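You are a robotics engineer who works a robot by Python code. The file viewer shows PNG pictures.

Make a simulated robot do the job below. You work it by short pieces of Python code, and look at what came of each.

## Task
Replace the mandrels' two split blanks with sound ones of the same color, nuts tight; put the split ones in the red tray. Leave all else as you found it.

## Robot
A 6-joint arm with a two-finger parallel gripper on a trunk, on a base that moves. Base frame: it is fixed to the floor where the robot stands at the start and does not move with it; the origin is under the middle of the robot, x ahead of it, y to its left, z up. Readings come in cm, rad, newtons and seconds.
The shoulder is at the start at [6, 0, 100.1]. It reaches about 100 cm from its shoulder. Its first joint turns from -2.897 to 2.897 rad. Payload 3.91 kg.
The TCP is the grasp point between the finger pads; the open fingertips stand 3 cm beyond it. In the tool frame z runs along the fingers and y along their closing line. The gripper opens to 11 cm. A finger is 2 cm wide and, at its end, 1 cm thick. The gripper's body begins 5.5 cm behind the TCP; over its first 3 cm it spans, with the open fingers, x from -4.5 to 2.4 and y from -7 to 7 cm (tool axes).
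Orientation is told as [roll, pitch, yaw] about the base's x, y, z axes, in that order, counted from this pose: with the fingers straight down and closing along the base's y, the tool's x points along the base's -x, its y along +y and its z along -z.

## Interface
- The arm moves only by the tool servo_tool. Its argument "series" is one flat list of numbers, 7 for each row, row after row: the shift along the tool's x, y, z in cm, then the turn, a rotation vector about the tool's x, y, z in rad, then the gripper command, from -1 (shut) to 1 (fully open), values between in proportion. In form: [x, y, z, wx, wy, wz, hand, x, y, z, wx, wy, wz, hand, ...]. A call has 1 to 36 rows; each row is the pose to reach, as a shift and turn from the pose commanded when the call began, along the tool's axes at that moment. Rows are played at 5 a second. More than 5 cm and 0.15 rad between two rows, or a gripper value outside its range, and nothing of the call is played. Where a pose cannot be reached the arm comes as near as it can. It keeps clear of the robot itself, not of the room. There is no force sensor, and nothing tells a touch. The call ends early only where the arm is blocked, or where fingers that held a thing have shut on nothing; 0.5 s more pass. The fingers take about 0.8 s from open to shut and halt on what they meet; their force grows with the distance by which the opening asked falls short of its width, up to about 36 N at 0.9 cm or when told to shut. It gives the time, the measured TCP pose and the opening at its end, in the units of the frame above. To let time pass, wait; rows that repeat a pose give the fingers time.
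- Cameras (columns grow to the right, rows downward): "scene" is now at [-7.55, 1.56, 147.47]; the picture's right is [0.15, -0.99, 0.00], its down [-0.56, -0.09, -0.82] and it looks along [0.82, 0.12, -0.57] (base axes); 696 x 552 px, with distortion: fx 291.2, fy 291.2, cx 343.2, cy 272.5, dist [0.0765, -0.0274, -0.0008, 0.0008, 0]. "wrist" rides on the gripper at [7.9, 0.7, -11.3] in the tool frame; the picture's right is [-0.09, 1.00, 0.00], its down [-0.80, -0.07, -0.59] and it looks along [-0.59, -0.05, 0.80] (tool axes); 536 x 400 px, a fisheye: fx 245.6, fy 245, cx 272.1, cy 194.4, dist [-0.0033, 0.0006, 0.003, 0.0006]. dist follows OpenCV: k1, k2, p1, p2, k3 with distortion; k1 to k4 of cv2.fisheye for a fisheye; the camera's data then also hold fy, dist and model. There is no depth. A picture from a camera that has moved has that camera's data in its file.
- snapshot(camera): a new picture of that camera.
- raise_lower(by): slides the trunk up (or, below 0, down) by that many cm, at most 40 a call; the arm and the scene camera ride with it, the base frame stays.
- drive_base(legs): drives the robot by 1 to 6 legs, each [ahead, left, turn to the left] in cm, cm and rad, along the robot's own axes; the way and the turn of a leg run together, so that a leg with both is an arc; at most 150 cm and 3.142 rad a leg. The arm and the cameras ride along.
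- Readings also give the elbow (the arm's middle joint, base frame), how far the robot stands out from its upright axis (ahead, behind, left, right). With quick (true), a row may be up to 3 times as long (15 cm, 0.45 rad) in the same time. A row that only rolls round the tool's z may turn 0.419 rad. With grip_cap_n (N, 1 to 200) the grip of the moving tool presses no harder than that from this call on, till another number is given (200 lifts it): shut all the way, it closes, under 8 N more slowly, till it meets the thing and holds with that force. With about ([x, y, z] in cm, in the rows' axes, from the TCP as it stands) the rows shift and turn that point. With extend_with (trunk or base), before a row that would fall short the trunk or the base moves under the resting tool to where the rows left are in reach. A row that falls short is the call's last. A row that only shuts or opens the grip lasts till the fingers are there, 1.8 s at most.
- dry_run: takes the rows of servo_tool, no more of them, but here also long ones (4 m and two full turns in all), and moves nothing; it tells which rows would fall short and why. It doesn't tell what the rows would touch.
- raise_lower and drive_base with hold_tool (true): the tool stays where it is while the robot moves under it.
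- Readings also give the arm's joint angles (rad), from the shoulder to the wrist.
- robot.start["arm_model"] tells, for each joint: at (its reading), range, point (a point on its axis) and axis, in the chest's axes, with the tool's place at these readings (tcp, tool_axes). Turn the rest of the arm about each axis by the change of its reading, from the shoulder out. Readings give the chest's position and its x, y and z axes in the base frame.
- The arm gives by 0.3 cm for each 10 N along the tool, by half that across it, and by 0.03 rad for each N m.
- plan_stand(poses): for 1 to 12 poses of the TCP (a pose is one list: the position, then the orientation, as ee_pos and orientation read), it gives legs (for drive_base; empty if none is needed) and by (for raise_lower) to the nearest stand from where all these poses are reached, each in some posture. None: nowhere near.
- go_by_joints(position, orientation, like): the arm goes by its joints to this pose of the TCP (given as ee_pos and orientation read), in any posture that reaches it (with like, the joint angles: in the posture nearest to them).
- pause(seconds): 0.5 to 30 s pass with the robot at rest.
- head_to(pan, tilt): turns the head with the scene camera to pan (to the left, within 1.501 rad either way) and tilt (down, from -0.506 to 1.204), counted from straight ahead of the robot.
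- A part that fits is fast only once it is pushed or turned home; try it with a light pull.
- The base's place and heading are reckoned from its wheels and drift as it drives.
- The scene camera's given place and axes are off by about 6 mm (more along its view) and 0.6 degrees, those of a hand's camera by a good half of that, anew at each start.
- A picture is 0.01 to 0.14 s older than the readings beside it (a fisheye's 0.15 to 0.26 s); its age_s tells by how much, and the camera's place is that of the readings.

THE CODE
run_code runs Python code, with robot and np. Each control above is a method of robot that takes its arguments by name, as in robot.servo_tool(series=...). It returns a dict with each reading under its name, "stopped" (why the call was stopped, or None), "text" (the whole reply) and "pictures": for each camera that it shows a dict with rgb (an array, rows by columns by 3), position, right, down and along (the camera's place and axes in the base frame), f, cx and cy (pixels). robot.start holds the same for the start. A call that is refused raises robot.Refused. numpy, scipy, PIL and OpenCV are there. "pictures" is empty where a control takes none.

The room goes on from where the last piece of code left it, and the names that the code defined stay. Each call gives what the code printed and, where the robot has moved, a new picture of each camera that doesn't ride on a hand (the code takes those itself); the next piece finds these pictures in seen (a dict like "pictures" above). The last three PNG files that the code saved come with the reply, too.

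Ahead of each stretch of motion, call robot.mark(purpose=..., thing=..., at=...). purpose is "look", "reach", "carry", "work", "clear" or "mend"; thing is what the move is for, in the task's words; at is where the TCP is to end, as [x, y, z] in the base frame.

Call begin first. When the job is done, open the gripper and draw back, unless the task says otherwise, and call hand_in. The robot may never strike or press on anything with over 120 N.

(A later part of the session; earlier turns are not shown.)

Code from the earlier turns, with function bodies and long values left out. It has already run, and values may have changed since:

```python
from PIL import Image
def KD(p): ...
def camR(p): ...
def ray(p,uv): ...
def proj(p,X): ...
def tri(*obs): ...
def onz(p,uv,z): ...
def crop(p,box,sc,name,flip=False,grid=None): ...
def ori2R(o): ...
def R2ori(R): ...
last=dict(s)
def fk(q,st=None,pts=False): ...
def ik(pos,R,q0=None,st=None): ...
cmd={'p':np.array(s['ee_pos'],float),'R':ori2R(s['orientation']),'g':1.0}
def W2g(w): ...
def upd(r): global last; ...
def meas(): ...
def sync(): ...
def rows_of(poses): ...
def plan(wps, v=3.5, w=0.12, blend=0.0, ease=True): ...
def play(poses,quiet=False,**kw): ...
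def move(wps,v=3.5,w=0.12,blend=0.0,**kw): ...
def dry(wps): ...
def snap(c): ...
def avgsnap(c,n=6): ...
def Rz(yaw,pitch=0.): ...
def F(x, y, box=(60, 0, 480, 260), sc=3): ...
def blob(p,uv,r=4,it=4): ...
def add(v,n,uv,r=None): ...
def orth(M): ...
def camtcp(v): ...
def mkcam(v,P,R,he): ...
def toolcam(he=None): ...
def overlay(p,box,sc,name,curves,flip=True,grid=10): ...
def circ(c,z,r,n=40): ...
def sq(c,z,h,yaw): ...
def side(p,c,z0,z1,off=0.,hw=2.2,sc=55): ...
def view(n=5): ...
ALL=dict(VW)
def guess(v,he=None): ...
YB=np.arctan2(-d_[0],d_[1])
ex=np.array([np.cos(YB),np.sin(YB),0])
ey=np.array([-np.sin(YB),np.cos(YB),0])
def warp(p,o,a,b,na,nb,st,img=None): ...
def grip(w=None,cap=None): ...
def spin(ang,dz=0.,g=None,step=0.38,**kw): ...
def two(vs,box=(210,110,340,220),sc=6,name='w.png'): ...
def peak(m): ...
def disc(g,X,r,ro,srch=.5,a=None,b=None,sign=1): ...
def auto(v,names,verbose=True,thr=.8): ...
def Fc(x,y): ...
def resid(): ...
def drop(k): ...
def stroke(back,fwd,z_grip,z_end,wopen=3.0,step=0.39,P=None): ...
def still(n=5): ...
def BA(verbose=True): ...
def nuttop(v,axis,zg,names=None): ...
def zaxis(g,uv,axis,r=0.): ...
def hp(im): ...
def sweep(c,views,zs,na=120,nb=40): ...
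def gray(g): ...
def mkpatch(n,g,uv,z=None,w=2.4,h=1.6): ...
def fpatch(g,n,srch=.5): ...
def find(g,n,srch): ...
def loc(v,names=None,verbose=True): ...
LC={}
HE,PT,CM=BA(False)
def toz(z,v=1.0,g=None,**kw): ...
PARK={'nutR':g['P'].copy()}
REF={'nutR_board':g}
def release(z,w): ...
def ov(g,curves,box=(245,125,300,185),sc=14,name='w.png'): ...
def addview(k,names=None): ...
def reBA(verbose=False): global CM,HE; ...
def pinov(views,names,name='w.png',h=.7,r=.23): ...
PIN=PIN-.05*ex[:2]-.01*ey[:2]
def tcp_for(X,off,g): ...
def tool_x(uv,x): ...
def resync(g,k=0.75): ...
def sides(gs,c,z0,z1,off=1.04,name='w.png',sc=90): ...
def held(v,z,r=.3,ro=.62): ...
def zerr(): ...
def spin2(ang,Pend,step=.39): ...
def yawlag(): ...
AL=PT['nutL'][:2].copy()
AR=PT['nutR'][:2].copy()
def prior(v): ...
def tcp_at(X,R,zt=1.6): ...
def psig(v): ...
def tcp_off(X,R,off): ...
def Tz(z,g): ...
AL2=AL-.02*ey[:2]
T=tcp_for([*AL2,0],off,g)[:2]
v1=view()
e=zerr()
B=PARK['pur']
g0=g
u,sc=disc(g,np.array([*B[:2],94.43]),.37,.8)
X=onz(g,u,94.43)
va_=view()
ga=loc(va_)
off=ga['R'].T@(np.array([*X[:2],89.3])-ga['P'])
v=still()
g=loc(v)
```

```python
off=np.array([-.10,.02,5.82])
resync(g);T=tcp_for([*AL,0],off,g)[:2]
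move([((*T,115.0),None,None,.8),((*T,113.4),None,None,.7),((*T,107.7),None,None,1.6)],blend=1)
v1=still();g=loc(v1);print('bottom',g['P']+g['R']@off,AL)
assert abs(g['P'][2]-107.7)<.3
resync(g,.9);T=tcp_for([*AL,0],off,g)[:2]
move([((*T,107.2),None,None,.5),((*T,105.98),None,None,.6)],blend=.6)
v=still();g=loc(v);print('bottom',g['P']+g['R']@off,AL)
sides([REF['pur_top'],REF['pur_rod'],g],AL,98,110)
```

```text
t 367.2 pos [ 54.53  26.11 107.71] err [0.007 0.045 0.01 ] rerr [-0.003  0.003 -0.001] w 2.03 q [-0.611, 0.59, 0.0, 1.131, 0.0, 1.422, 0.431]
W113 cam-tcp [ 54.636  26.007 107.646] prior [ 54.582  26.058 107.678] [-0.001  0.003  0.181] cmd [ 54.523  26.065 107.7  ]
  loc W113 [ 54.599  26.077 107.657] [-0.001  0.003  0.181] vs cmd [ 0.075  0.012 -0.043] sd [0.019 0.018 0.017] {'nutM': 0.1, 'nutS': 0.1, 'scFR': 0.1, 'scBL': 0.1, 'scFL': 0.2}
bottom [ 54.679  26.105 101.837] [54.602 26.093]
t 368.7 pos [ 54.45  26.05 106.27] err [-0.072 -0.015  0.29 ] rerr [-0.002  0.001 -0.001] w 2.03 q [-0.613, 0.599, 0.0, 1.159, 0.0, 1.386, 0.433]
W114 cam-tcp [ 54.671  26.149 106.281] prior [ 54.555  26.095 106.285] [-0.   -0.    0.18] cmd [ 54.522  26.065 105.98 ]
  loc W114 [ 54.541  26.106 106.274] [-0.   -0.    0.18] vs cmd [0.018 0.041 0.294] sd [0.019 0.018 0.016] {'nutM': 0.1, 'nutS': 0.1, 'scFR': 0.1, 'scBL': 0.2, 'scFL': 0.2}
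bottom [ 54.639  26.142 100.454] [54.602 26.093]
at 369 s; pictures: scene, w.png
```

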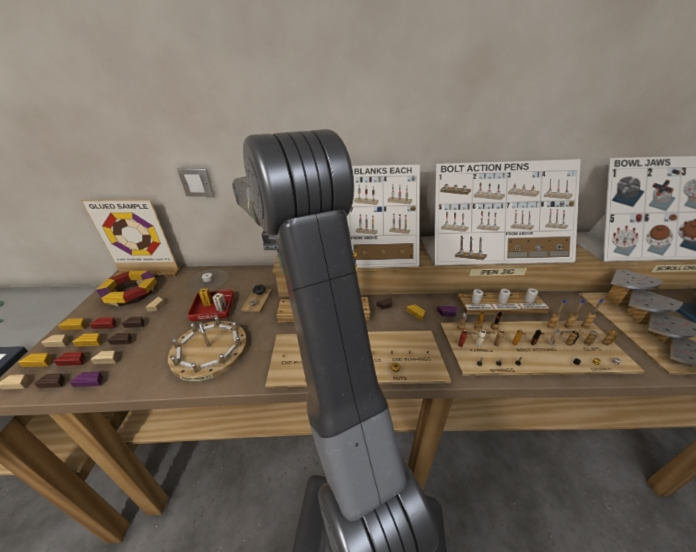

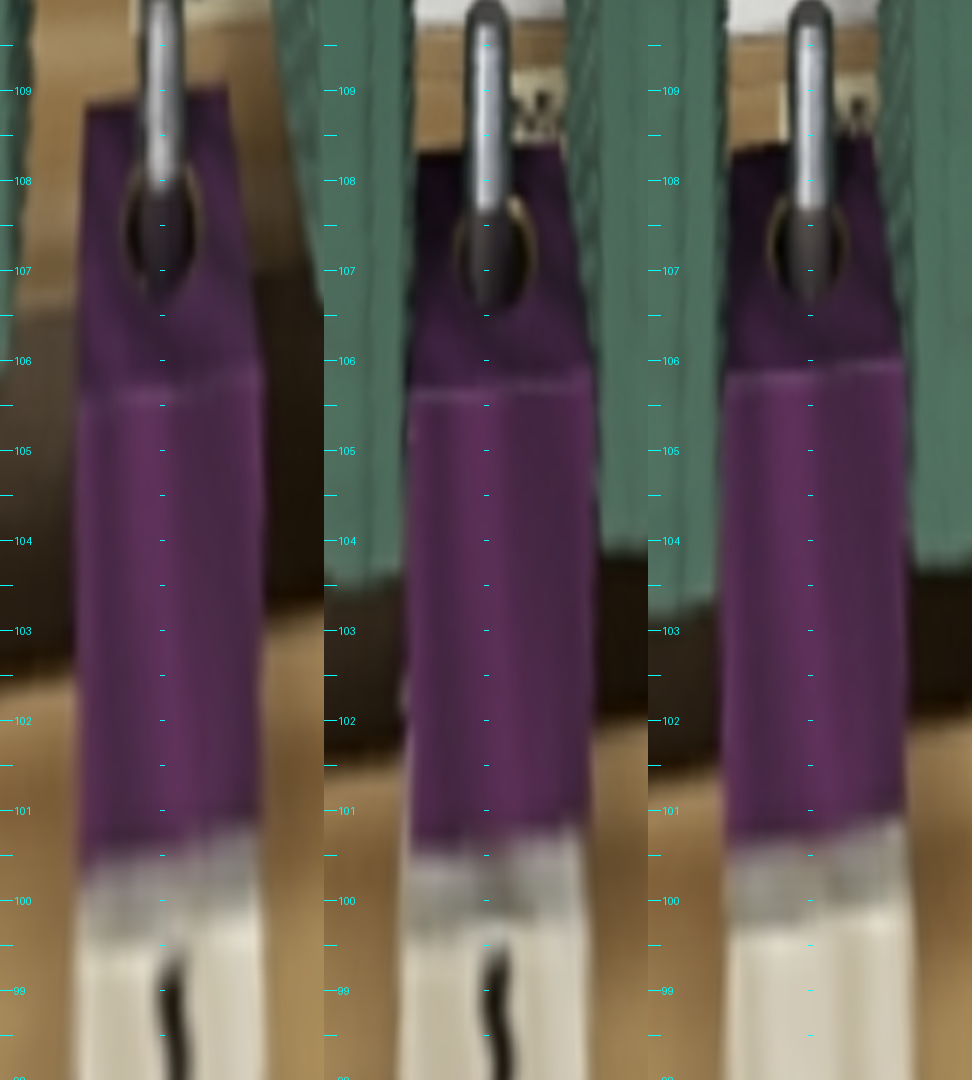

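```python
robot.mark(purpose='clear',thing='purple blank of the left mandrel',at=list(g['P']))
release(g['P'][2]-.05,3.3)
BX=PIN[2]+.01*ex[:2]
robot.mark(purpose='reach',thing='end bushing of the left mandrel',at=[*BX,92.98])
move([((*cmd['p'][:2],113.8),None,None,2.5),((48,21.5,112.5),None,None),((*BX,101),None,W2g(2.6)),((*BX,94.3),None,None,2.2)],v=4.2,blend=1.3)
v=still();g=loc(v);g0=g
resync(g)
move([((*BX,92.98),None,W2g(2.2))],v=1.0)
grip(cap=30)
va_=view();ga=loc(va_)
assert 1.2<last['width']<1.45
off=ga['R'].T@(np.array([*BX,89.3])-ga['P']);print(off)
robot.mark(purpose='carry',thing='end bushing of the left mandrel',at=[*AL,108.6])
move([((*cmd['p'][:2],95.5),None,None,1.3),((*cmd['p'][:2],100),None,None),((48,21.5,114),None,None),((*AL,115.3),None,None,3),((*AL,113.5),None,None,1.3)],v=4.2,blend=1.3)
v=still();g=loc(v)
two([ALL['W75'],va_,v],box=(240,110,305,195),sc=8)
```

```text
t 370.1 pos [ 54.48  26.17 106.2 ] err [-0.042  0.105 -0.024] rerr [-0.002  0.002 -0.003] w 3.35 q [-0.611, 0.599, 0.0, 1.159, 0.0, 1.384, 0.431]
t 373.8 pos [39.49 15.52 94.4 ] err [-0.067  0.123  0.1  ] rerr [ 0.    -0.002 -0.003] w 2.56 q [-0.611, 0.389, 0.0, 1.874, 0.0, 0.874, 0.431]
W115 cam-tcp [39.707 15.597 94.36 ] prior [39.599 15.559 94.38 ] [ 0.    -0.002  0.18 ] cmd [39.557 15.397 94.3  ]
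  loc W115 [39.564 15.619 94.343] [ 0.    -0.002  0.181] vs cmd [0.007 0.222 0.043] sd [0.013 0.01  0.026] {'tx0': 0.0, 'tx1': 0.0, 'tx3': 0.0, 'tx4': 0.0, 'tx5': 0.1, 'tx6': 0.1, 'tx7': 0.1, 'tx9': 0.0, 'ty0': 0.1, 'ty1': 0.1, 'ty2': 0.0, 'tz1': 0.1, 'tz2': 0.1, 'tz3': 0.1}
t 375.3 pos [39.39 15.27 92.93] err [-0.167 -0.127 -0.05 ] rerr [ 0.    -0.002 -0.003] w 2.26 q [-0.607, 0.417, 0.0, 1.892, 0.0, 0.831, 0.428]
t 376.3 pos [39.49 15.34 92.85] err [-0.067 -0.057 -0.13 ] rerr [-0.002 -0.    -0.001] w 1.29 q [-0.606, 0.419, 0.0, 1.89, -0.002, 0.833, 0.426]
W116 cam-tcp [39.633 15.347 92.882] prior [39.562 15.343 92.866] [-0.002 -0.     0.181] cmd [39.557 15.397 92.98 ]
  loc W116 [39.508 15.378 92.928] [-0.002 -0.     0.181] vs cmd [-0.049 -0.018 -0.052] sd [0.016 0.009 0.031] {'tx0': 0.0, 'tx1': 0.0, 'tx3': 0.1, 'tx4': 0.1, 'tx5': 0.0, 'tx6': 0.0, 'tx7': 0.0, 'tx9': 0.0, 'ty0': 0.1, 'ty1': 0.1, 'ty2': 0.0, 'tz1': 0.0, 'tz2': 0.0, 'tz3': 0.1}
[-0.052  0.017  3.628]
t 379.8 pos [ 54.38  25.8  113.56] err [-0.222 -0.293  0.06 ] rerr [-0.002 -0.    -0.001] w 1.29 q [-0.609, 0.553, 0.0, 1.023, -0.002, 1.566, 0.428]
W117 cam-tcp [ 54.584  25.853 113.425] prior [ 54.482  25.831 113.488] [-0.002  0.002  0.182] cmd [ 54.602  26.093 113.5  ]
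  loc W117 [ 54.483  25.845 113.5  ] [-0.002  0.001  0.181] vs cmd [-0.12  -0.248 -0.   ] sd [0.024 0.021 0.025] {'nutM': 0.1, 'nutS': 0.1, 'scFR': 0.2, 'scBL': 0.1, 'scFL': 0.2, 'ty0': 0.2, 'ty2': 0.2}
at 380 s; pictures: scene, w.png
```

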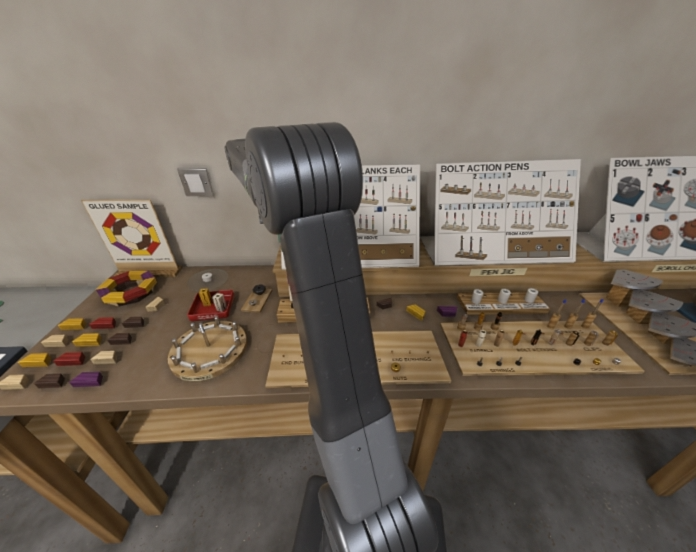

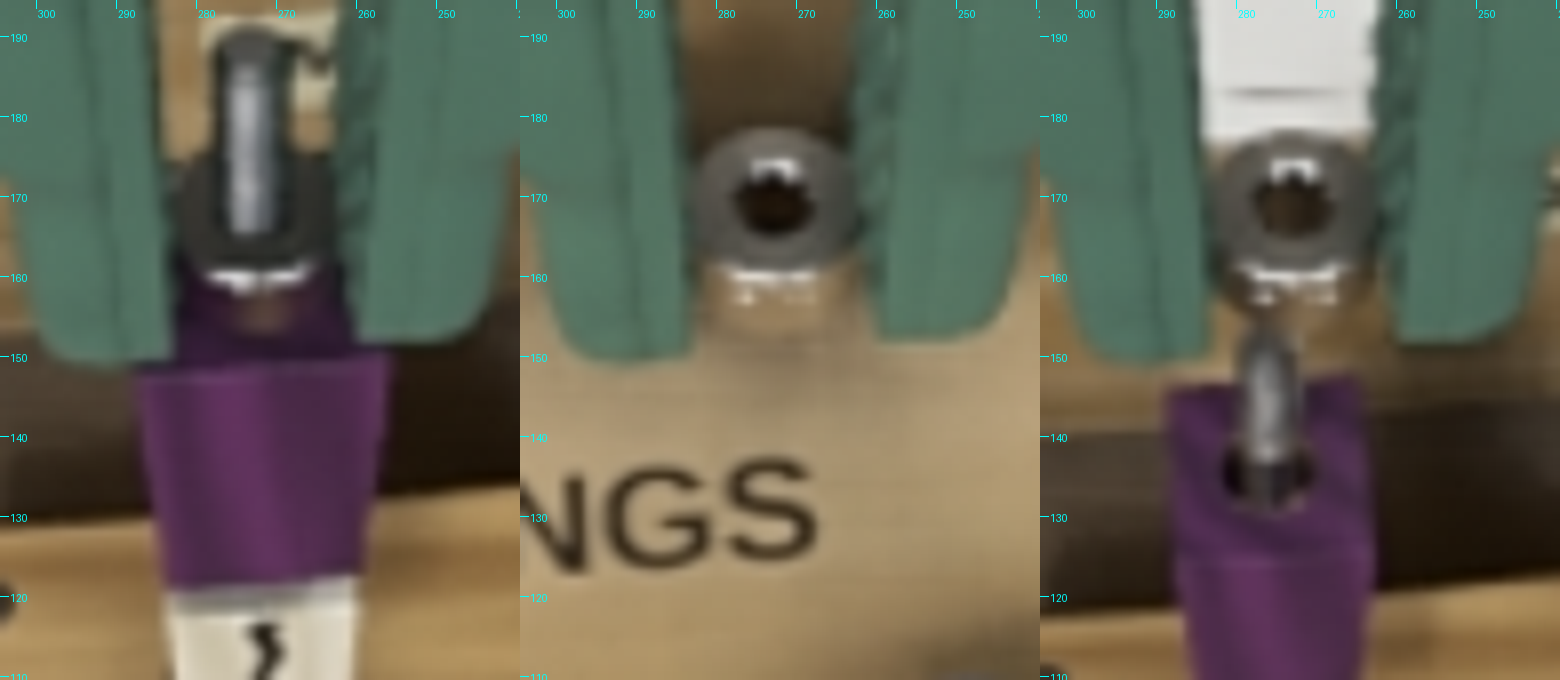

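```python
off=np.array([-.04,.005,3.63])
def thread(off,g,zseat,press=.25):
    zc=108.62+off[2]
    resync(g,.9);T=tcp_for([*AL,0],off,g)[:2]
    if np.linalg.norm(T-g['P'][:2])>.13:
        move([((*T,zc+.45),None,None)],v=.55)
        v=still();g=loc(v);e=(g['P']+g['R']@off)[:2]-AL;print('miss',e)
        assert np.linalg.norm(e)<.15
        resync(g,1.0);T=tcp_for([*AL,0],off,g)[:2]
    move([((*T,zc+.25),None,None,.4),((*T,zc-.55),None,None,.35)],blend=.5)
    e=zerr();print('zerr',e);assert e<.27
    move([((*T,zseat+.9),None,None,1.0),((*T,zseat-press),None,None,.45)],blend=.8)
    v=still();g=loc(v);return v,g
v,g=thread(off,g,104.92+3.63)
two([ALL['W75'],v],box=(235,110,310,200),sc=9)
```

```text
t 381.4 pos [ 54.5   26.19 112.53] err [-0.066  0.101 -0.17 ] rerr [-0.002  0.002 -0.001] w 1.29 q [-0.613, 0.564, 0.0, 1.031, -0.002, 1.546, 0.433]
W118 cam-tcp [ 54.712  26.192 112.648] prior [ 54.606  26.186 112.594] [-0.002  0.001  0.182] cmd [ 54.566  26.089 112.7  ]
  loc W118 [ 54.614  26.203 112.625] [-0.003  0.001  0.181] vs cmd [ 0.048  0.113 -0.075] sd [0.023 0.021 0.024] {'nutM': 0.1, 'nutS': 0.2, 'scFR': 0.1, 'scBL': 0.1, 'scFL': 0.1, 'ty2': 0.2}
miss [0.05  0.111]
t 383.0 pos [ 54.51  26.02 111.77] err [-0.055 -0.072  0.07 ] rerr [-0.002 -0.002 -0.001] w 1.29 q [-0.613, 0.564, 0.0, 1.056, -0.002, 1.52, 0.431]
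zerr 0.09761711216476954
t 384.4 pos [ 54.5   26.07 108.54] err [-0.065 -0.022  0.24 ] rerr [-0.002 -0.    -0.001] w 1.29 q [-0.611, 0.583, 0.0, 1.115, -0.002, 1.442, 0.429]
W119 cam-tcp [ 54.733  26.04  108.565] prior [ 54.616  26.054 108.553] [-0.002  0.     0.182] cmd [ 54.565  26.092 108.3  ]
  loc W119 [ 54.634  26.07  108.563] [-0.002 -0.     0.181] vs cmd [ 0.069 -0.022  0.263] sd [0.021 0.019 0.019] {'nutM': 0.1, 'nutS': 0.2, 'scFR': 0.2, 'scBL': 0.1, 'scFL': 0.1}
at 385 s; pictures: scene, w.png
```

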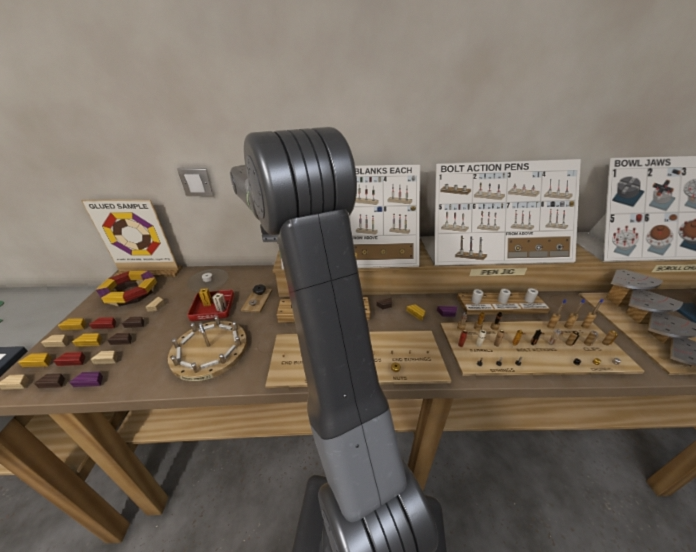

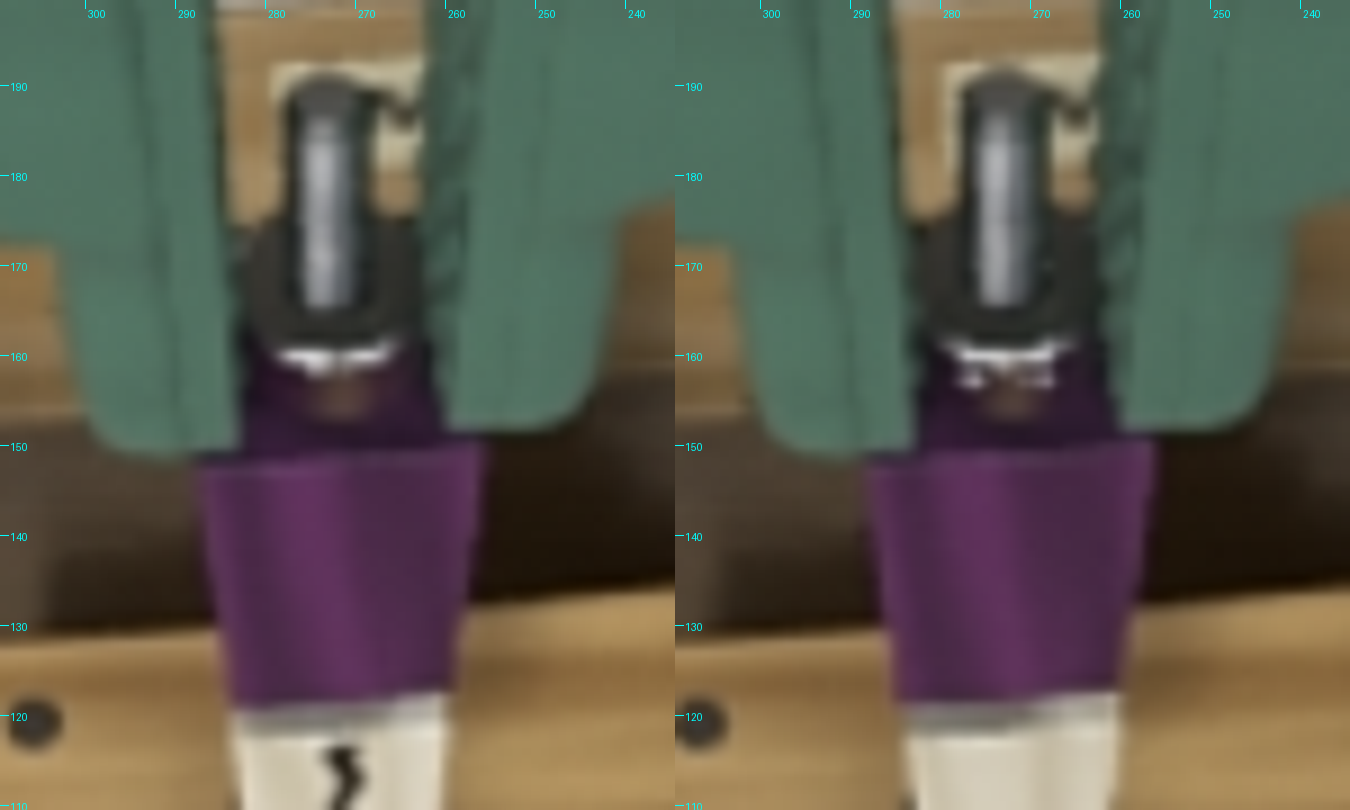

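```python
robot.mark(purpose='clear',thing='end bushing of the left mandrel',at=list(g['P']))
release(g['P'][2]-.03,2.5)
B=PARK['spL']
robot.mark(purpose='reach',thing='spacer of the left mandrel',at=list(B))
move([((*cmd['p'][:2],113.8),None,None,2.2),((48,22,112.5),None,None),((*B[:2],101),None,W2g(2.8)),((*B[:2],94.1),None,None,2.2)],v=4.2,blend=1.3)
v=still();g=loc(v)
u,sc=disc(g,np.array([B[0],B[1],90.45]),.3,.62);X=onz(g,u,90.45);print('spacer',X,sc)
assert sc>.6 and np.linalg.norm(X[:2]-B[:2])<.3
resync(g)
move([((X[0],X[1],92.45),None,W2g(2.5))],v=1.0)
grip(cap=22)
va_=view();ga=loc(va_)
assert 1.4<last['width']<1.65
zb=ga['P'][2]-89.3
robot.mark(purpose='carry',thing='spacer of the left mandrel',at=[*AL,109.6])
move([((*cmd['p'][:2],98),None,None,2.5),((48,22,114),None,None),((*AL,114.8),None,None,3),((*AL,113.0),None,None,1.3)],v=4.2,blend=1.3)
v0=still();g=loc(v0)
h,sc=held(v0,zb-1.15);print(h,sc,ga['R'].T@(np.array([*X[:2],89.3])-ga['P']))
assert np.linalg.norm(h[:2])<.2
off=np.array([h[0]+.03,.01,zb])
v,g=thread(off,g,106.47+zb,.2)
two([ALL['W71'],v0,v],box=(240,110,305,195),sc=8)
```

```text
t 385.8 pos [ 54.65  25.97 108.54] err [ 0.085 -0.122  0.007] rerr [-0.004  0.001 -0.002] w 2.53 q [-0.609, 0.583, 0.0, 1.115, -0.002, 1.445, 0.428]
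t 389.6 pos [34.84 13.45 94.21] err [-0.075 -0.026  0.11 ] rerr [-0.001 -0.002 -0.001] w 2.81 q [-0.642, 0.297, 0.0, 2.014, -0.003, 0.831, 0.464]
W120 cam-tcp [34.982 13.381 94.222] prior [34.916 13.42  94.216] [-0.002 -0.001  0.183] cmd [34.915 13.476 94.1  ]
  loc W120 [34.865 13.5   94.168] [-0.001 -0.001  0.181] vs cmd [-0.05   0.023  0.068] sd [0.017 0.013 0.028] {'tx0': 0.0, 'tx1': 0.1, 'tx3': 0.1, 'tx4': 0.1, 'tx5': 0.1, 'tx6': 0.1, 'tx9': 0.0, 'ty0': 0.1, 'ty2': 0.1, 'tz2': 0.0, 'tz3': 0.1}
spacer [34.923 13.582 90.45 ] 0.9198204
t 391.3 pos [34.94 13.62 92.48] err [0.017 0.038 0.03 ] rerr [-0.003 -0.002 -0.001] w 2.5 q [-0.646, 0.344, 0.0, 2.028, -0.003, 0.771, 0.466]
t 392.6 pos [35.05 13.57 92.52] err [ 0.127 -0.012  0.07 ] rerr [ 0.006  0.003 -0.002] w 1.52 q [-0.637, 0.342, 0.0, 2.025, 0.007, 0.773, 0.452]
W121 cam-tcp [35.168 13.644 92.389] prior [35.109 13.608 92.455] [0.005 0.002 0.181] cmd [34.923 13.582 92.45 ]
  loc W121 [35.042 13.615 92.359] [0.003 0.002 0.181] vs cmd [ 0.12   0.033 -0.091] sd [0.02  0.012 0.04 ] {'tx0': 0.0, 'tx1': 0.0, 'tx3': 0.1, 'tx4': 0.1, 'tx5': 0.1, 'tx6': 0.1, 'tx9': 0.0, 'ty0': 0.1, 'ty2': 0.0, 'tz2': 0.0, 'tz3': 0.0}
t 396.3 pos [ 54.6   26.03 113.06] err [-0.002 -0.063  0.06 ] rerr [ 0.004  0.003 -0.002] w 1.52 q [-0.607, 0.559, 0.0, 1.025, 0.005, 1.557, 0.426]
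W122 cam-tcp [ 54.709  25.99  113.151] prior [ 54.654  26.016 113.101] [0.004 0.002 0.181] cmd [ 54.602  26.093 113.   ]
  loc W122 [ 54.631  25.994 113.102] [0.003 0.002 0.18 ] vs cmd [ 0.029 -0.099  0.102] sd [0.023 0.021 0.025] {'nutM': 0.0, 'nutS': 0.1, 'scFR': 0.2, 'scBL': 0.2, 'scFL': 0.2, 'ty2': 0.2}
[ 0.031 -0.001  1.909] 0.6147263 [ 0.119 -0.021  3.059]
t 398.4 pos [ 54.58  26.09 111.09] err [-0.093  0.005 -0.039] rerr [ 0.005  0.005 -0.   ] w 1.52 q [-0.607, 0.571, 0.0, 1.063, 0.007, 1.51, 0.426]
zerr -0.034461486813853526
t 399.4 pos [ 54.63  26.1  109.61] err [-0.043  0.015  0.281] rerr [ 0.004  0.001 -0.   ] w 1.52 q [-0.609, 0.578, 0.0, 1.096, 0.003, 1.466, 0.428]
W123 cam-tcp [ 54.855  26.056 109.612] prior [ 54.742  26.079 109.611] [ 0.004 -0.     0.182] cmd [ 54.673  26.085 109.329]
  loc W123 [ 54.613  26.068 109.639] [0.004 0.001 0.181] vs cmd [-0.06  -0.017  0.31 ] sd [0.022 0.019 0.02 ] {'nutM': 0.1, 'nutS': 0.2, 'scFR': 0.1, 'scBL': 0.1, 'scFL': 0.1, 'ty0': 0.2}
at 400 s; pictures: scene, w.png
```

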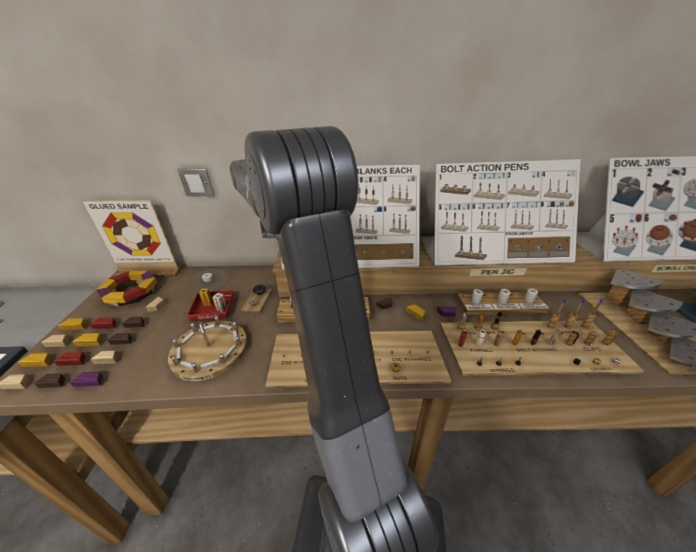

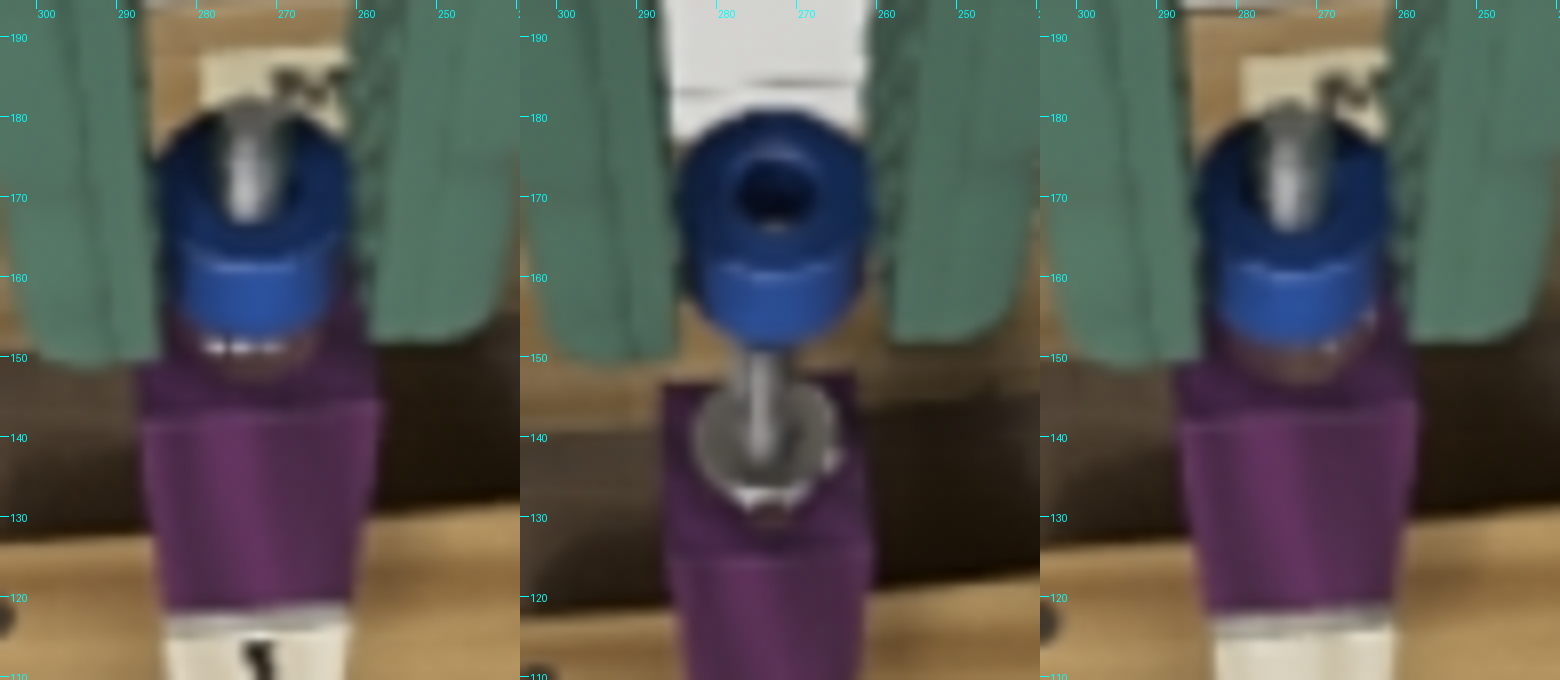

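```python
robot.mark(purpose='clear',thing='spacer of the left mandrel',at=list(g['P']))
release(g['P'][2]-.05,2.8)
B=PARK['nutL']
robot.mark(purpose='reach',thing='nut of the left mandrel',at=list(B))
move([((*cmd['p'][:2],113.8),None,None,2.2),((46,19,112.8),Rz(.55),None),((*B[:2],101),Rz(1.45),W2g(3.4)),((*B[:2],94.5),Rz(1.75),None,2.2)],v=4.2,w=.14,blend=1.3)
v=still();g=loc(v)
zn=90.7
u,sc=disc(g,np.array([B[0],B[1],zn]),.29,.7);X=onz(g,u,zn);print('nut',X,sc)
assert sc>.7 and np.linalg.norm(X[:2]-B[:2])<.35
resync(g)
move([((X[0],X[1],92.6),None,W2g(3.1))],v=1.0)
grip(cap=200)
va_=view();ga=loc(va_)
assert 1.9<last['width']<2.2
robot.mark(purpose='carry',thing='nut of the left mandrel',at=[*AL,111.6])
move([((*cmd['p'][:2],94),None,None,1.5),((*cmd['p'][:2],103),Rz(2.05),None),((46,18,114.5),Rz(2.95),None),((*AL,115.2),Rz(3.39),None,3),((*AL,113.2),None,None,1.3)],v=4.2,w=.14,blend=1.3)
v=still();g=loc(v)
two([ALL['W66'],va_,v],box=(240,110,305,195),sc=8)
ztl=ga['P'][2]-90.7;print(ztl,held(v,ztl,.29,.7),ga['R'].T@(X-ga['P']))
```

```text
t 400.8 pos [ 54.75  26.01 109.45] err [ 0.077 -0.075 -0.139] rerr [ 0.004  0.003 -0.002] w 2.79 q [-0.607, 0.579, 0.0, 1.094, 0.003, 1.466, 0.426]
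t 405.2 pos [38.3  -3.42 94.36] err [ 0.113  0.189 -0.14 ] rerr [ 0.004 -0.    -0.004] w 3.2 q [-0.093, 0.304, 0.0, 1.993, 0.005, 0.845, -1.658]
W124 cam-tcp [38.336 -3.302 94.437] prior [38.338 -3.36  94.388] [-0.    -0.004  1.747] cmd [38.187 -3.609 94.5  ]
  loc W124 [38.206 -3.382 94.312] [ 0.002 -0.003  1.746] vs cmd [ 0.019  0.227 -0.188] sd [0.013 0.017 0.039] {'scBR': 0.1, 'scFR': 0.2, 'tx1': 0.2, 'ty0': 0.3, 'ty1': 0.2, 'ty2': 0.1}
nut [38.122 -3.64  90.7  ] 0.9457619
t 406.9 pos [38.13 -3.76 92.61] err [ 0.008 -0.12   0.01 ] rerr [ 0.004 -0.    -0.004] w 3.2 q [-0.084, 0.344, 0.0, 2.012, 0.005, 0.785, -1.669]
t 407.6 pos [38.2  -3.67 92.67] err [ 0.078 -0.03   0.07 ] rerr [ 0.004 -0.    -0.004] w 2.08 q [-0.084, 0.346, 0.0, 2.012, 0.005, 0.784, -1.669]
W125 cam-tcp [38.302 -3.761 92.568] prior [38.251 -3.715 92.619] [ 0.    -0.004  1.747] cmd [38.122 -3.64  92.6  ]
  loc W125 [38.196 -3.663 92.512] [ 0.    -0.004  1.748] vs cmd [ 0.073 -0.024 -0.088] sd [0.048 0.038 0.102] {'ty1': 0.1, 'ty2': 0.1}
t 411.9 pos [ 54.61  25.99 113.32] err [ 0.008 -0.103  0.12 ] rerr [-0.002  0.    -0.004] w 2.08 q [-0.609, 0.56, 0.0, 1.018, -0.002, 1.564, -2.777]
W126 cam-tcp [ 54.582  26.009 113.358] prior [ 54.601  25.999 113.339] [ 0.002 -0.    -2.896] cmd [ 54.602  26.093 113.2  ]
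  loc W126 [ 54.601  26.011 113.295] [ 0.001 -0.001 -2.895] vs cmd [-0.002 -0.082  0.095] sd [0.017 0.021 0.023] {'nutM': 0.1, 'nutS': 0.1, 'scBR': 0.1, 'scBL': 0.1, 'scFL': 0.2, 'tx0': 0.3, 'tx3': 0.2, 'tx4': 0.1, 'tx5': 0.2, 'tx6': 0.6, 'tx7': 0.1, 'ty0': 0.5, 'ty2': 0.2}
1.8119410350942928 (array([0.004, 0.015, 1.812]), np.float32(0.8933305)) [-0.029  0.067  1.812]
at 412 s; pictures: scene, w.png
```

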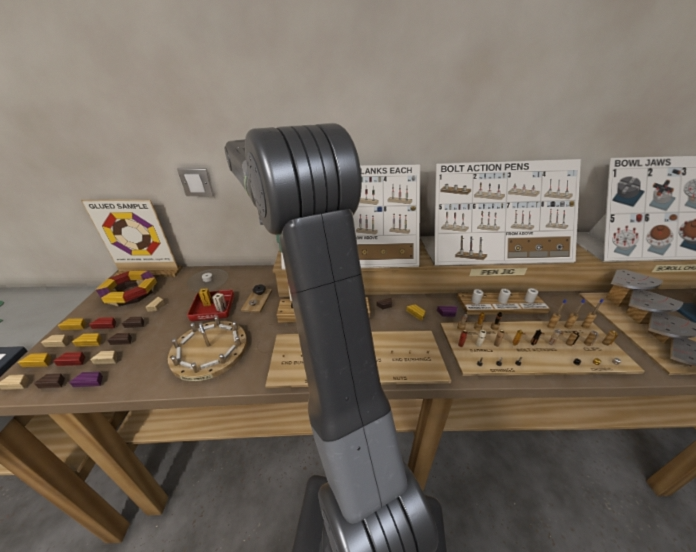

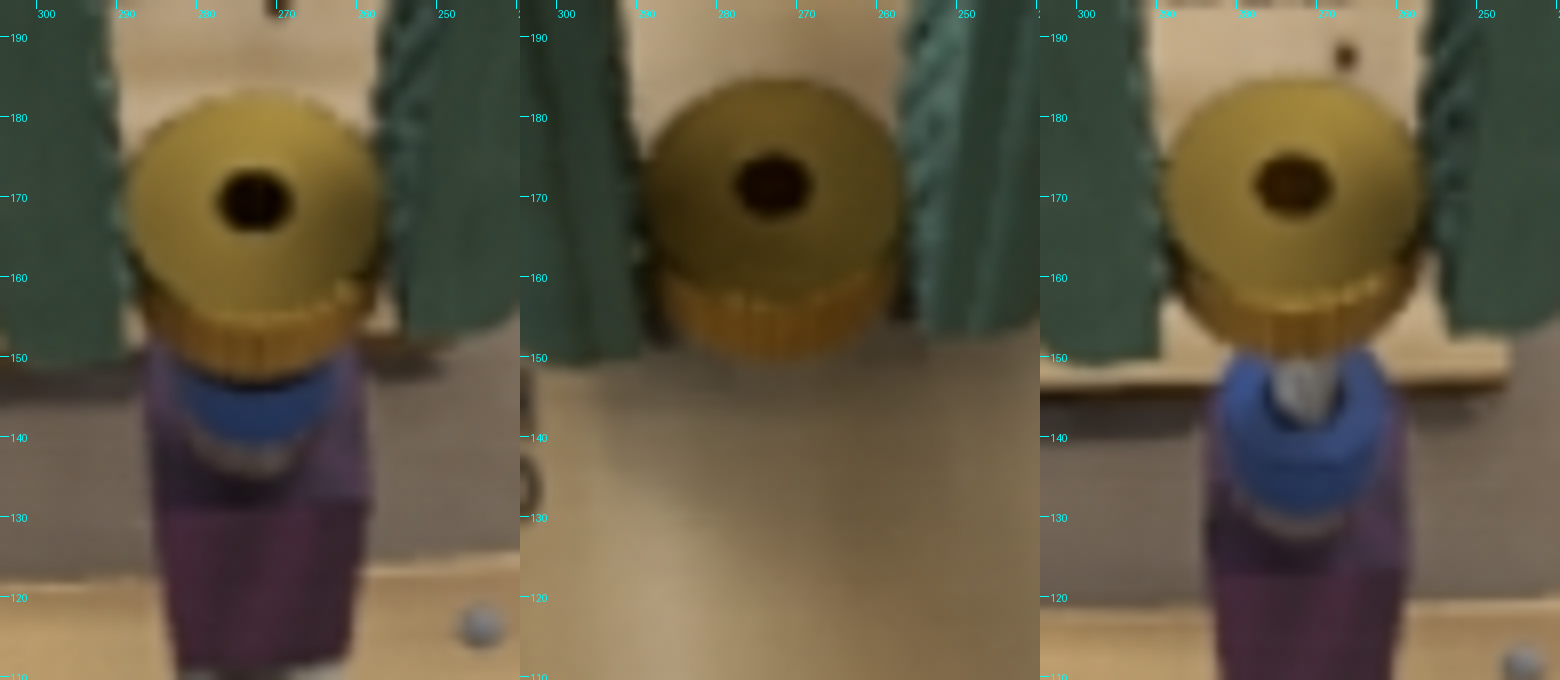

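```python
resync(g,.9)
off=np.array([-.03,0.015,3.35]);T=tcp_for([*AL,0],off,g)[:2]
move([((*T,112.4),None,None,.6),((*T,111.35),None,None,.4)],blend=.8)
v=still();g=loc(v);print(g['P']+g['R']@off,AL)
zt,pull,g=nuttop(v,AL,109.7);print('orig');z0L,_,_=nuttop(ALL['W62'],AL,109.13)
assert 109.55<zt<109.78
robot.mark(purpose='work',thing='nut of the left mandrel',at=[*AL,110.95])
zp=zt
spin2(-5.62,[AL[0],AL[1],g['P'][2]-.28])
v=view(3);zt,pull,g=nuttop(v,AL,109.55)
assert zp-zt>.05
for i in range(3):
    zp=zt
    stroke(5.62,-5.62,zt+1.8,zt+1.8-.14)
    v=view(3);zt,pull,g=nuttop(v,AL,zt-.1)
    if zp-zt<.05:break
two([ALL['W62'],v],box=(235,110,310,200),sc=9)
```

```text
t 413.7 pos [ 54.7   26.11 111.54] err [ 0.071 -0.008  0.19 ] rerr [-0.002 -0.005 -0.005] w 2.08 q [-0.613, 0.567, 0.0, 1.056, -0.003, 1.515, -2.773]
W127 cam-tcp [ 54.617  26.025 111.478] prior [ 54.655  26.067 111.509] [ 0.005  0.005 -2.897] cmd [ 54.629  26.118 111.35 ]
  loc W127 [ 54.646  26.116 111.561] [ 0.002  0.004 -2.896] vs cmd [ 0.017 -0.002  0.211] sd [0.016 0.021 0.021] {'nutM': 0.0, 'nutS': 0.1, 'scBR': 0.1, 'scBL': 0.1, 'scFL': 0.3, 'tx0': 0.2, 'tx4': 0.6, 'tx5': 0.3, 'tx6': 0.3, 'tx7': 0.3, 'ty0': 0.3, 'ty2': 0.2}
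[ 54.635  26.09  108.211] [54.602 26.093]
  nut top [ 54.602  26.094 109.629] tcp [ 54.646  26.116 111.561] pull -0.211 uv [272.791 170.983]
orig
  nut top [ 54.597  26.098 109.113] tcp [ 54.546  26.046 111.103] pull -0.053 uv [272.555 168.657]
t 417.9 pos [ 54.65  26.11 111.38] err [0.048 0.017 0.099] rerr [ 0.004 -0.004 -0.001] w 2.08 q [-0.611, 0.565, 0.0, 1.061, 0.002, 1.506, 2.841]
W128 cam-tcp [ 54.707  26.248 111.43 ] prior [ 54.68   26.181 111.405] [ 0.002  0.008 -2.231] cmd [ 54.602  26.093 111.281]
  nut top [ 54.597  26.098 109.527] tcp [ 54.623  26.144 111.442] pull -0.161 uv [272.761 171.143]
t 426.5 pos [ 54.63  26.01 111.17] err [ 0.028 -0.083 -0.017] rerr [ 0.    -0.003 -0.   ] w 2.08 q [-0.611, 0.565, 0.0, 1.066, 0.0, 1.504, 2.841]
W129 cam-tcp [ 54.657  26.054 111.191] prior [ 54.644  26.032 111.181] [ 0.002  0.002 -2.23 ] cmd [ 54.602  26.093 111.187]
  nut top [ 54.599  26.096 109.402] tcp [ 54.561  26.058 111.225] pull -0.038 uv [272.608 170.483]
t 434.7 pos [ 54.52  25.98 111.16] err [-0.082 -0.113  0.098] rerr [ 0.002 -0.002 -0.   ] w 2.08 q [-0.609, 0.565, 0.0, 1.07, 0.002, 1.501, 2.841]
W130 cam-tcp [ 54.501  26.043 111.189] prior [ 54.511  26.012 111.175] [ 0.     0.003 -2.23 ] cmd [ 54.602  26.093 111.062]
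  nut top [ 54.605  26.091 109.317] tcp [ 54.553  26.034 111.083] pull -0.021 uv [272.604 170.657]
t 442.7 pos [ 54.47  25.93 111.11] err [-0.132 -0.163  0.133] rerr [ 0.    -0.003 -0.003] w 2.08 q [-0.611, 0.567, 0.0, 1.072, -0.002, 1.501, 2.843]
W131 cam-tcp [ 54.548  26.022 110.971] prior [ 54.51   25.976 111.04 ] [ 0.001  0.002 -2.233] cmd [ 54.602  26.093 110.977]
  nut top [ 54.614  26.083 109.252] tcp [ 54.513  25.962 111.049] pull -0.072 uv [272.539 169.278]
at 443 s; pictures: scene, w.png
```

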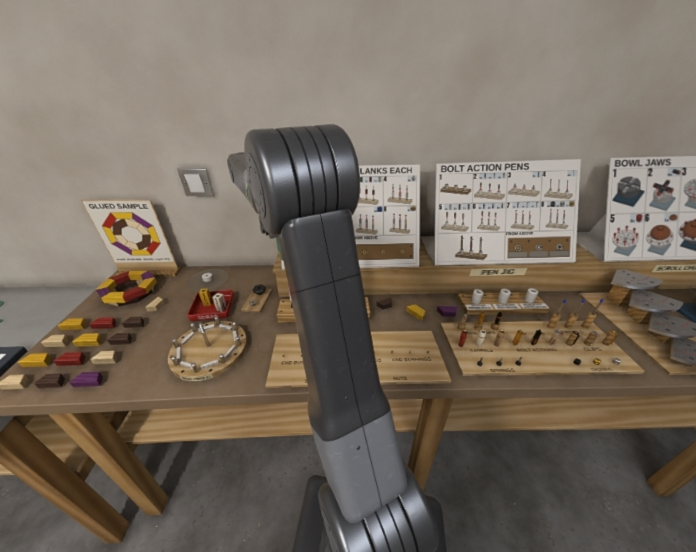

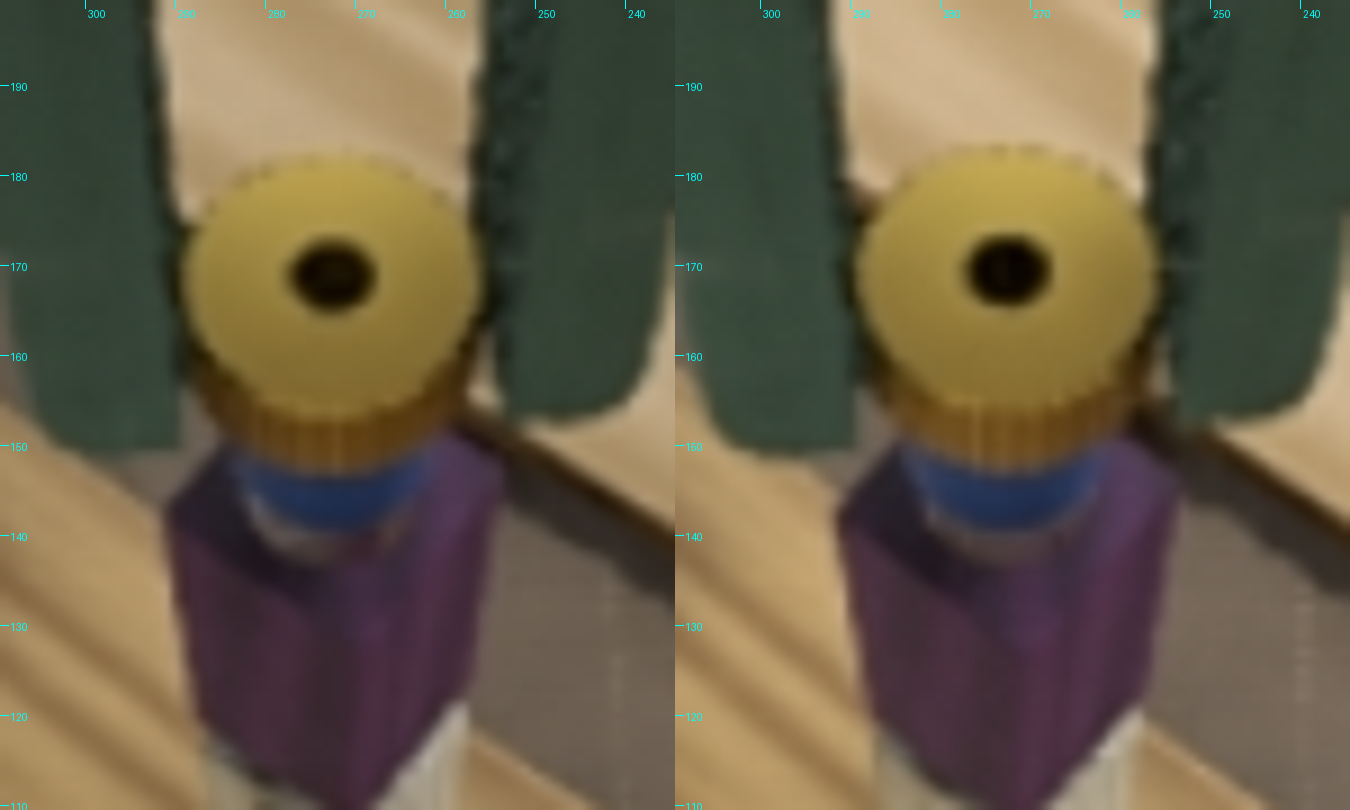

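```python
stroke(5.62,-2.4,110.97,110.91)
print('lag',yawlag(),last['width']);tot=2.4;VS=[view(3)]
for a in (.6,.6):
    r=spin(-a,step=.16);tot+=a;l=yawlag();print(tot,'lag',l,last['width']);VS.append(view(3))
    if r['stopped']:break
v=still();zt,pull,g=nuttop(v,AL,109.13);g=loc(v)
print([held(x,1.85,.29,.7)[0] for x in VS+[v]])
two(VS,box=(240,110,305,195),sc=8)
```

```text
t 449.6 pos [ 54.54  26.11 110.98] err [-0.062  0.017  0.07 ] rerr [ 0.002 -0.001 -0.002] w 2.07 q [-0.609, 0.569, 0.0, 1.07, 0.002, 1.499, -0.379]
lag -0.0010524454158160983 2.07
W132 cam-tcp [ 54.621  26.115 110.853] prior [ 54.58   26.113 110.917] [ 0.001 -0.001  0.989] cmd [ 54.602  26.093 110.91 ]
t 450.7 pos [ 54.39  26.03 110.87] err [-0.212 -0.063 -0.04 ] rerr [0.005 0.004 0.004] w 2.01 q [-0.607, 0.567, 0.0, 1.072, 0.005, 1.501, 0.215]
3.0 lag 0.0038936613080554675 2.01
W133 cam-tcp [ 54.686  26.131 110.824] prior [ 54.537  26.082 110.847] [0.005 0.002 0.394] cmd [ 54.602  26.093 110.91 ]
t 451.8 pos [ 54.49  26.15 110.96] err [-0.112  0.057  0.05 ] rerr [-0.001  0.002  0.004] w 2.08 q [-0.611, 0.569, 0.0, 1.072, 0.002, 1.501, 0.815]
3.6 lag 0.004390908209597953 2.08
W134 cam-tcp [ 54.687  26.119 110.886] prior [ 54.588  26.134 110.923] [ 0.001  0.002 -0.206] cmd [ 54.602  26.093 110.91 ]
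W135 cam-tcp [ 54.684  26.113 110.891] prior [ 54.587  26.132 110.925] [ 0.001  0.002 -0.208] cmd [ 54.602  26.093 110.91 ]
  nut top [ 54.609  26.115 109.182] tcp [ 54.581  26.109 110.942] pull -0.032 uv [272.827 172.08 ]
  loc W135 [ 54.581  26.109 110.942] [ 0.     0.002 -0.208] vs cmd [-0.022  0.016  0.032] sd [0.023 0.021 0.024] {'nutM': 0.0, 'scFR': 0.2, 'scBL': 0.1, 'scFL': 0.3, 'tx0': 0.1, 'tx1': 0.1, 'tx3': 0.0, 'tx4': 0.1, 'tx5': 0.1, 'tx6': 0.1, 'tx7': 0.1, 'ty0': 0.1, 'ty2': 0.2, 'tz1': 0.4}
[array([-0.014,  0.003,  1.85 ]), array([-0.133,  0.011,  1.85 ]), array([-0.094, -0.005,  1.85 ]), array([-0.086,  0.006,  1.85 ])]
at 452 s; pictures: scene, w.png
```

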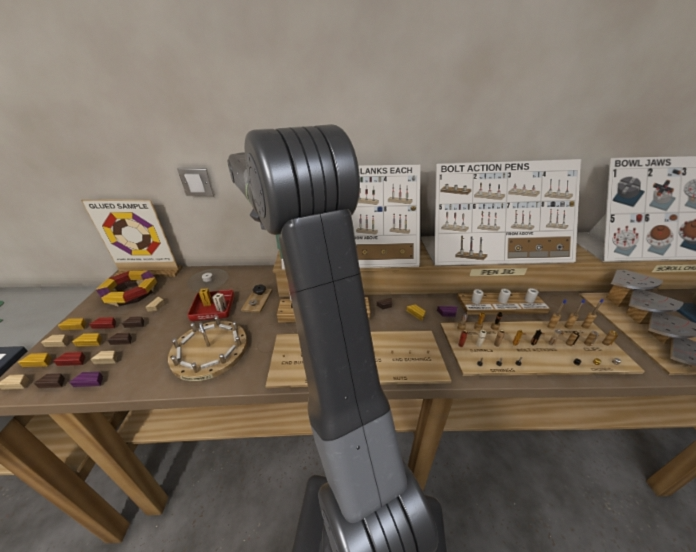

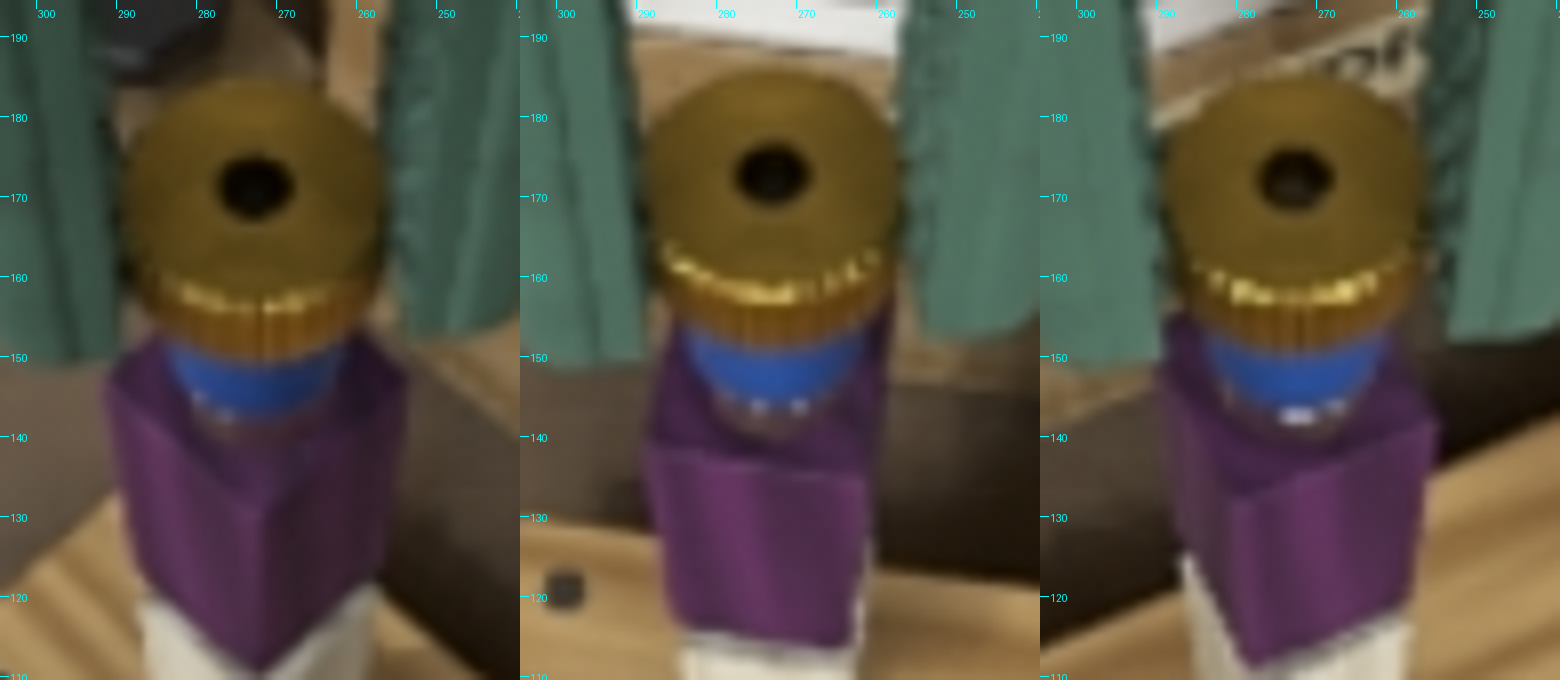

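```python
robot.mark(purpose='clear',thing='nut of the left mandrel',at=[43,17,115.5])
grip(3.6)
move([((*cmd['p'][:2],115.5),None,W2g(6),2),((43,17,115.5),Rz(YB,-.95),1.0)],v=3.5,w=.14,blend=1.4)
v=still(8);g=loc(v)
crop(v,(0,0,536,260),3,'w2.png',flip=True,grid=20)
Image.fromarray(np.hstack([side(g,c,90,110.5,.7,hw=2.2,sc=55) for c in (AL,PT['nutM'],AR)])).save('w.png')
Image.fromarray(np.hstack([side(g,c,104.5,110,.7,hw=1.6,sc=150) for c in (AL,PT['nutM'],AR)])).save('w3.png')
```

```text
t 453.1 pos [ 54.6   25.96 110.9 ] err [-0.002 -0.133 -0.01 ] rerr [0.001 0.004 0.001] w 3.58 q [-0.609, 0.569, 0.0, 1.07, 0.002, 1.503, 0.819]
t 456.4 pos [ 42.96  16.87 115.37] err [-0.04 -0.13 -0.13] rerr [-0.002 -0.002  0.003] w 10.72 q [-0.705, -0.07, 0.0, 2.105, -1.108, 0.471, 1.379]
W136 cam-tcp [ 43.139  16.867 115.344] prior [ 43.245  16.896 115.472] [-0.006 -0.953  0.192] cmd [ 43.   17.  115.5]
  loc W136 [ 43.209  16.855 115.488] [-0.007 -0.952  0.193] vs cmd [ 0.209 -0.145 -0.012] sd [0.065 0.045 0.041] {'nutS': 0.3, 'scBR': 0.1, 'scFR': 0.2, 'scBL': 0.2}
at 457 s; pictures: scene, w2.png, w.png, w3.png
```

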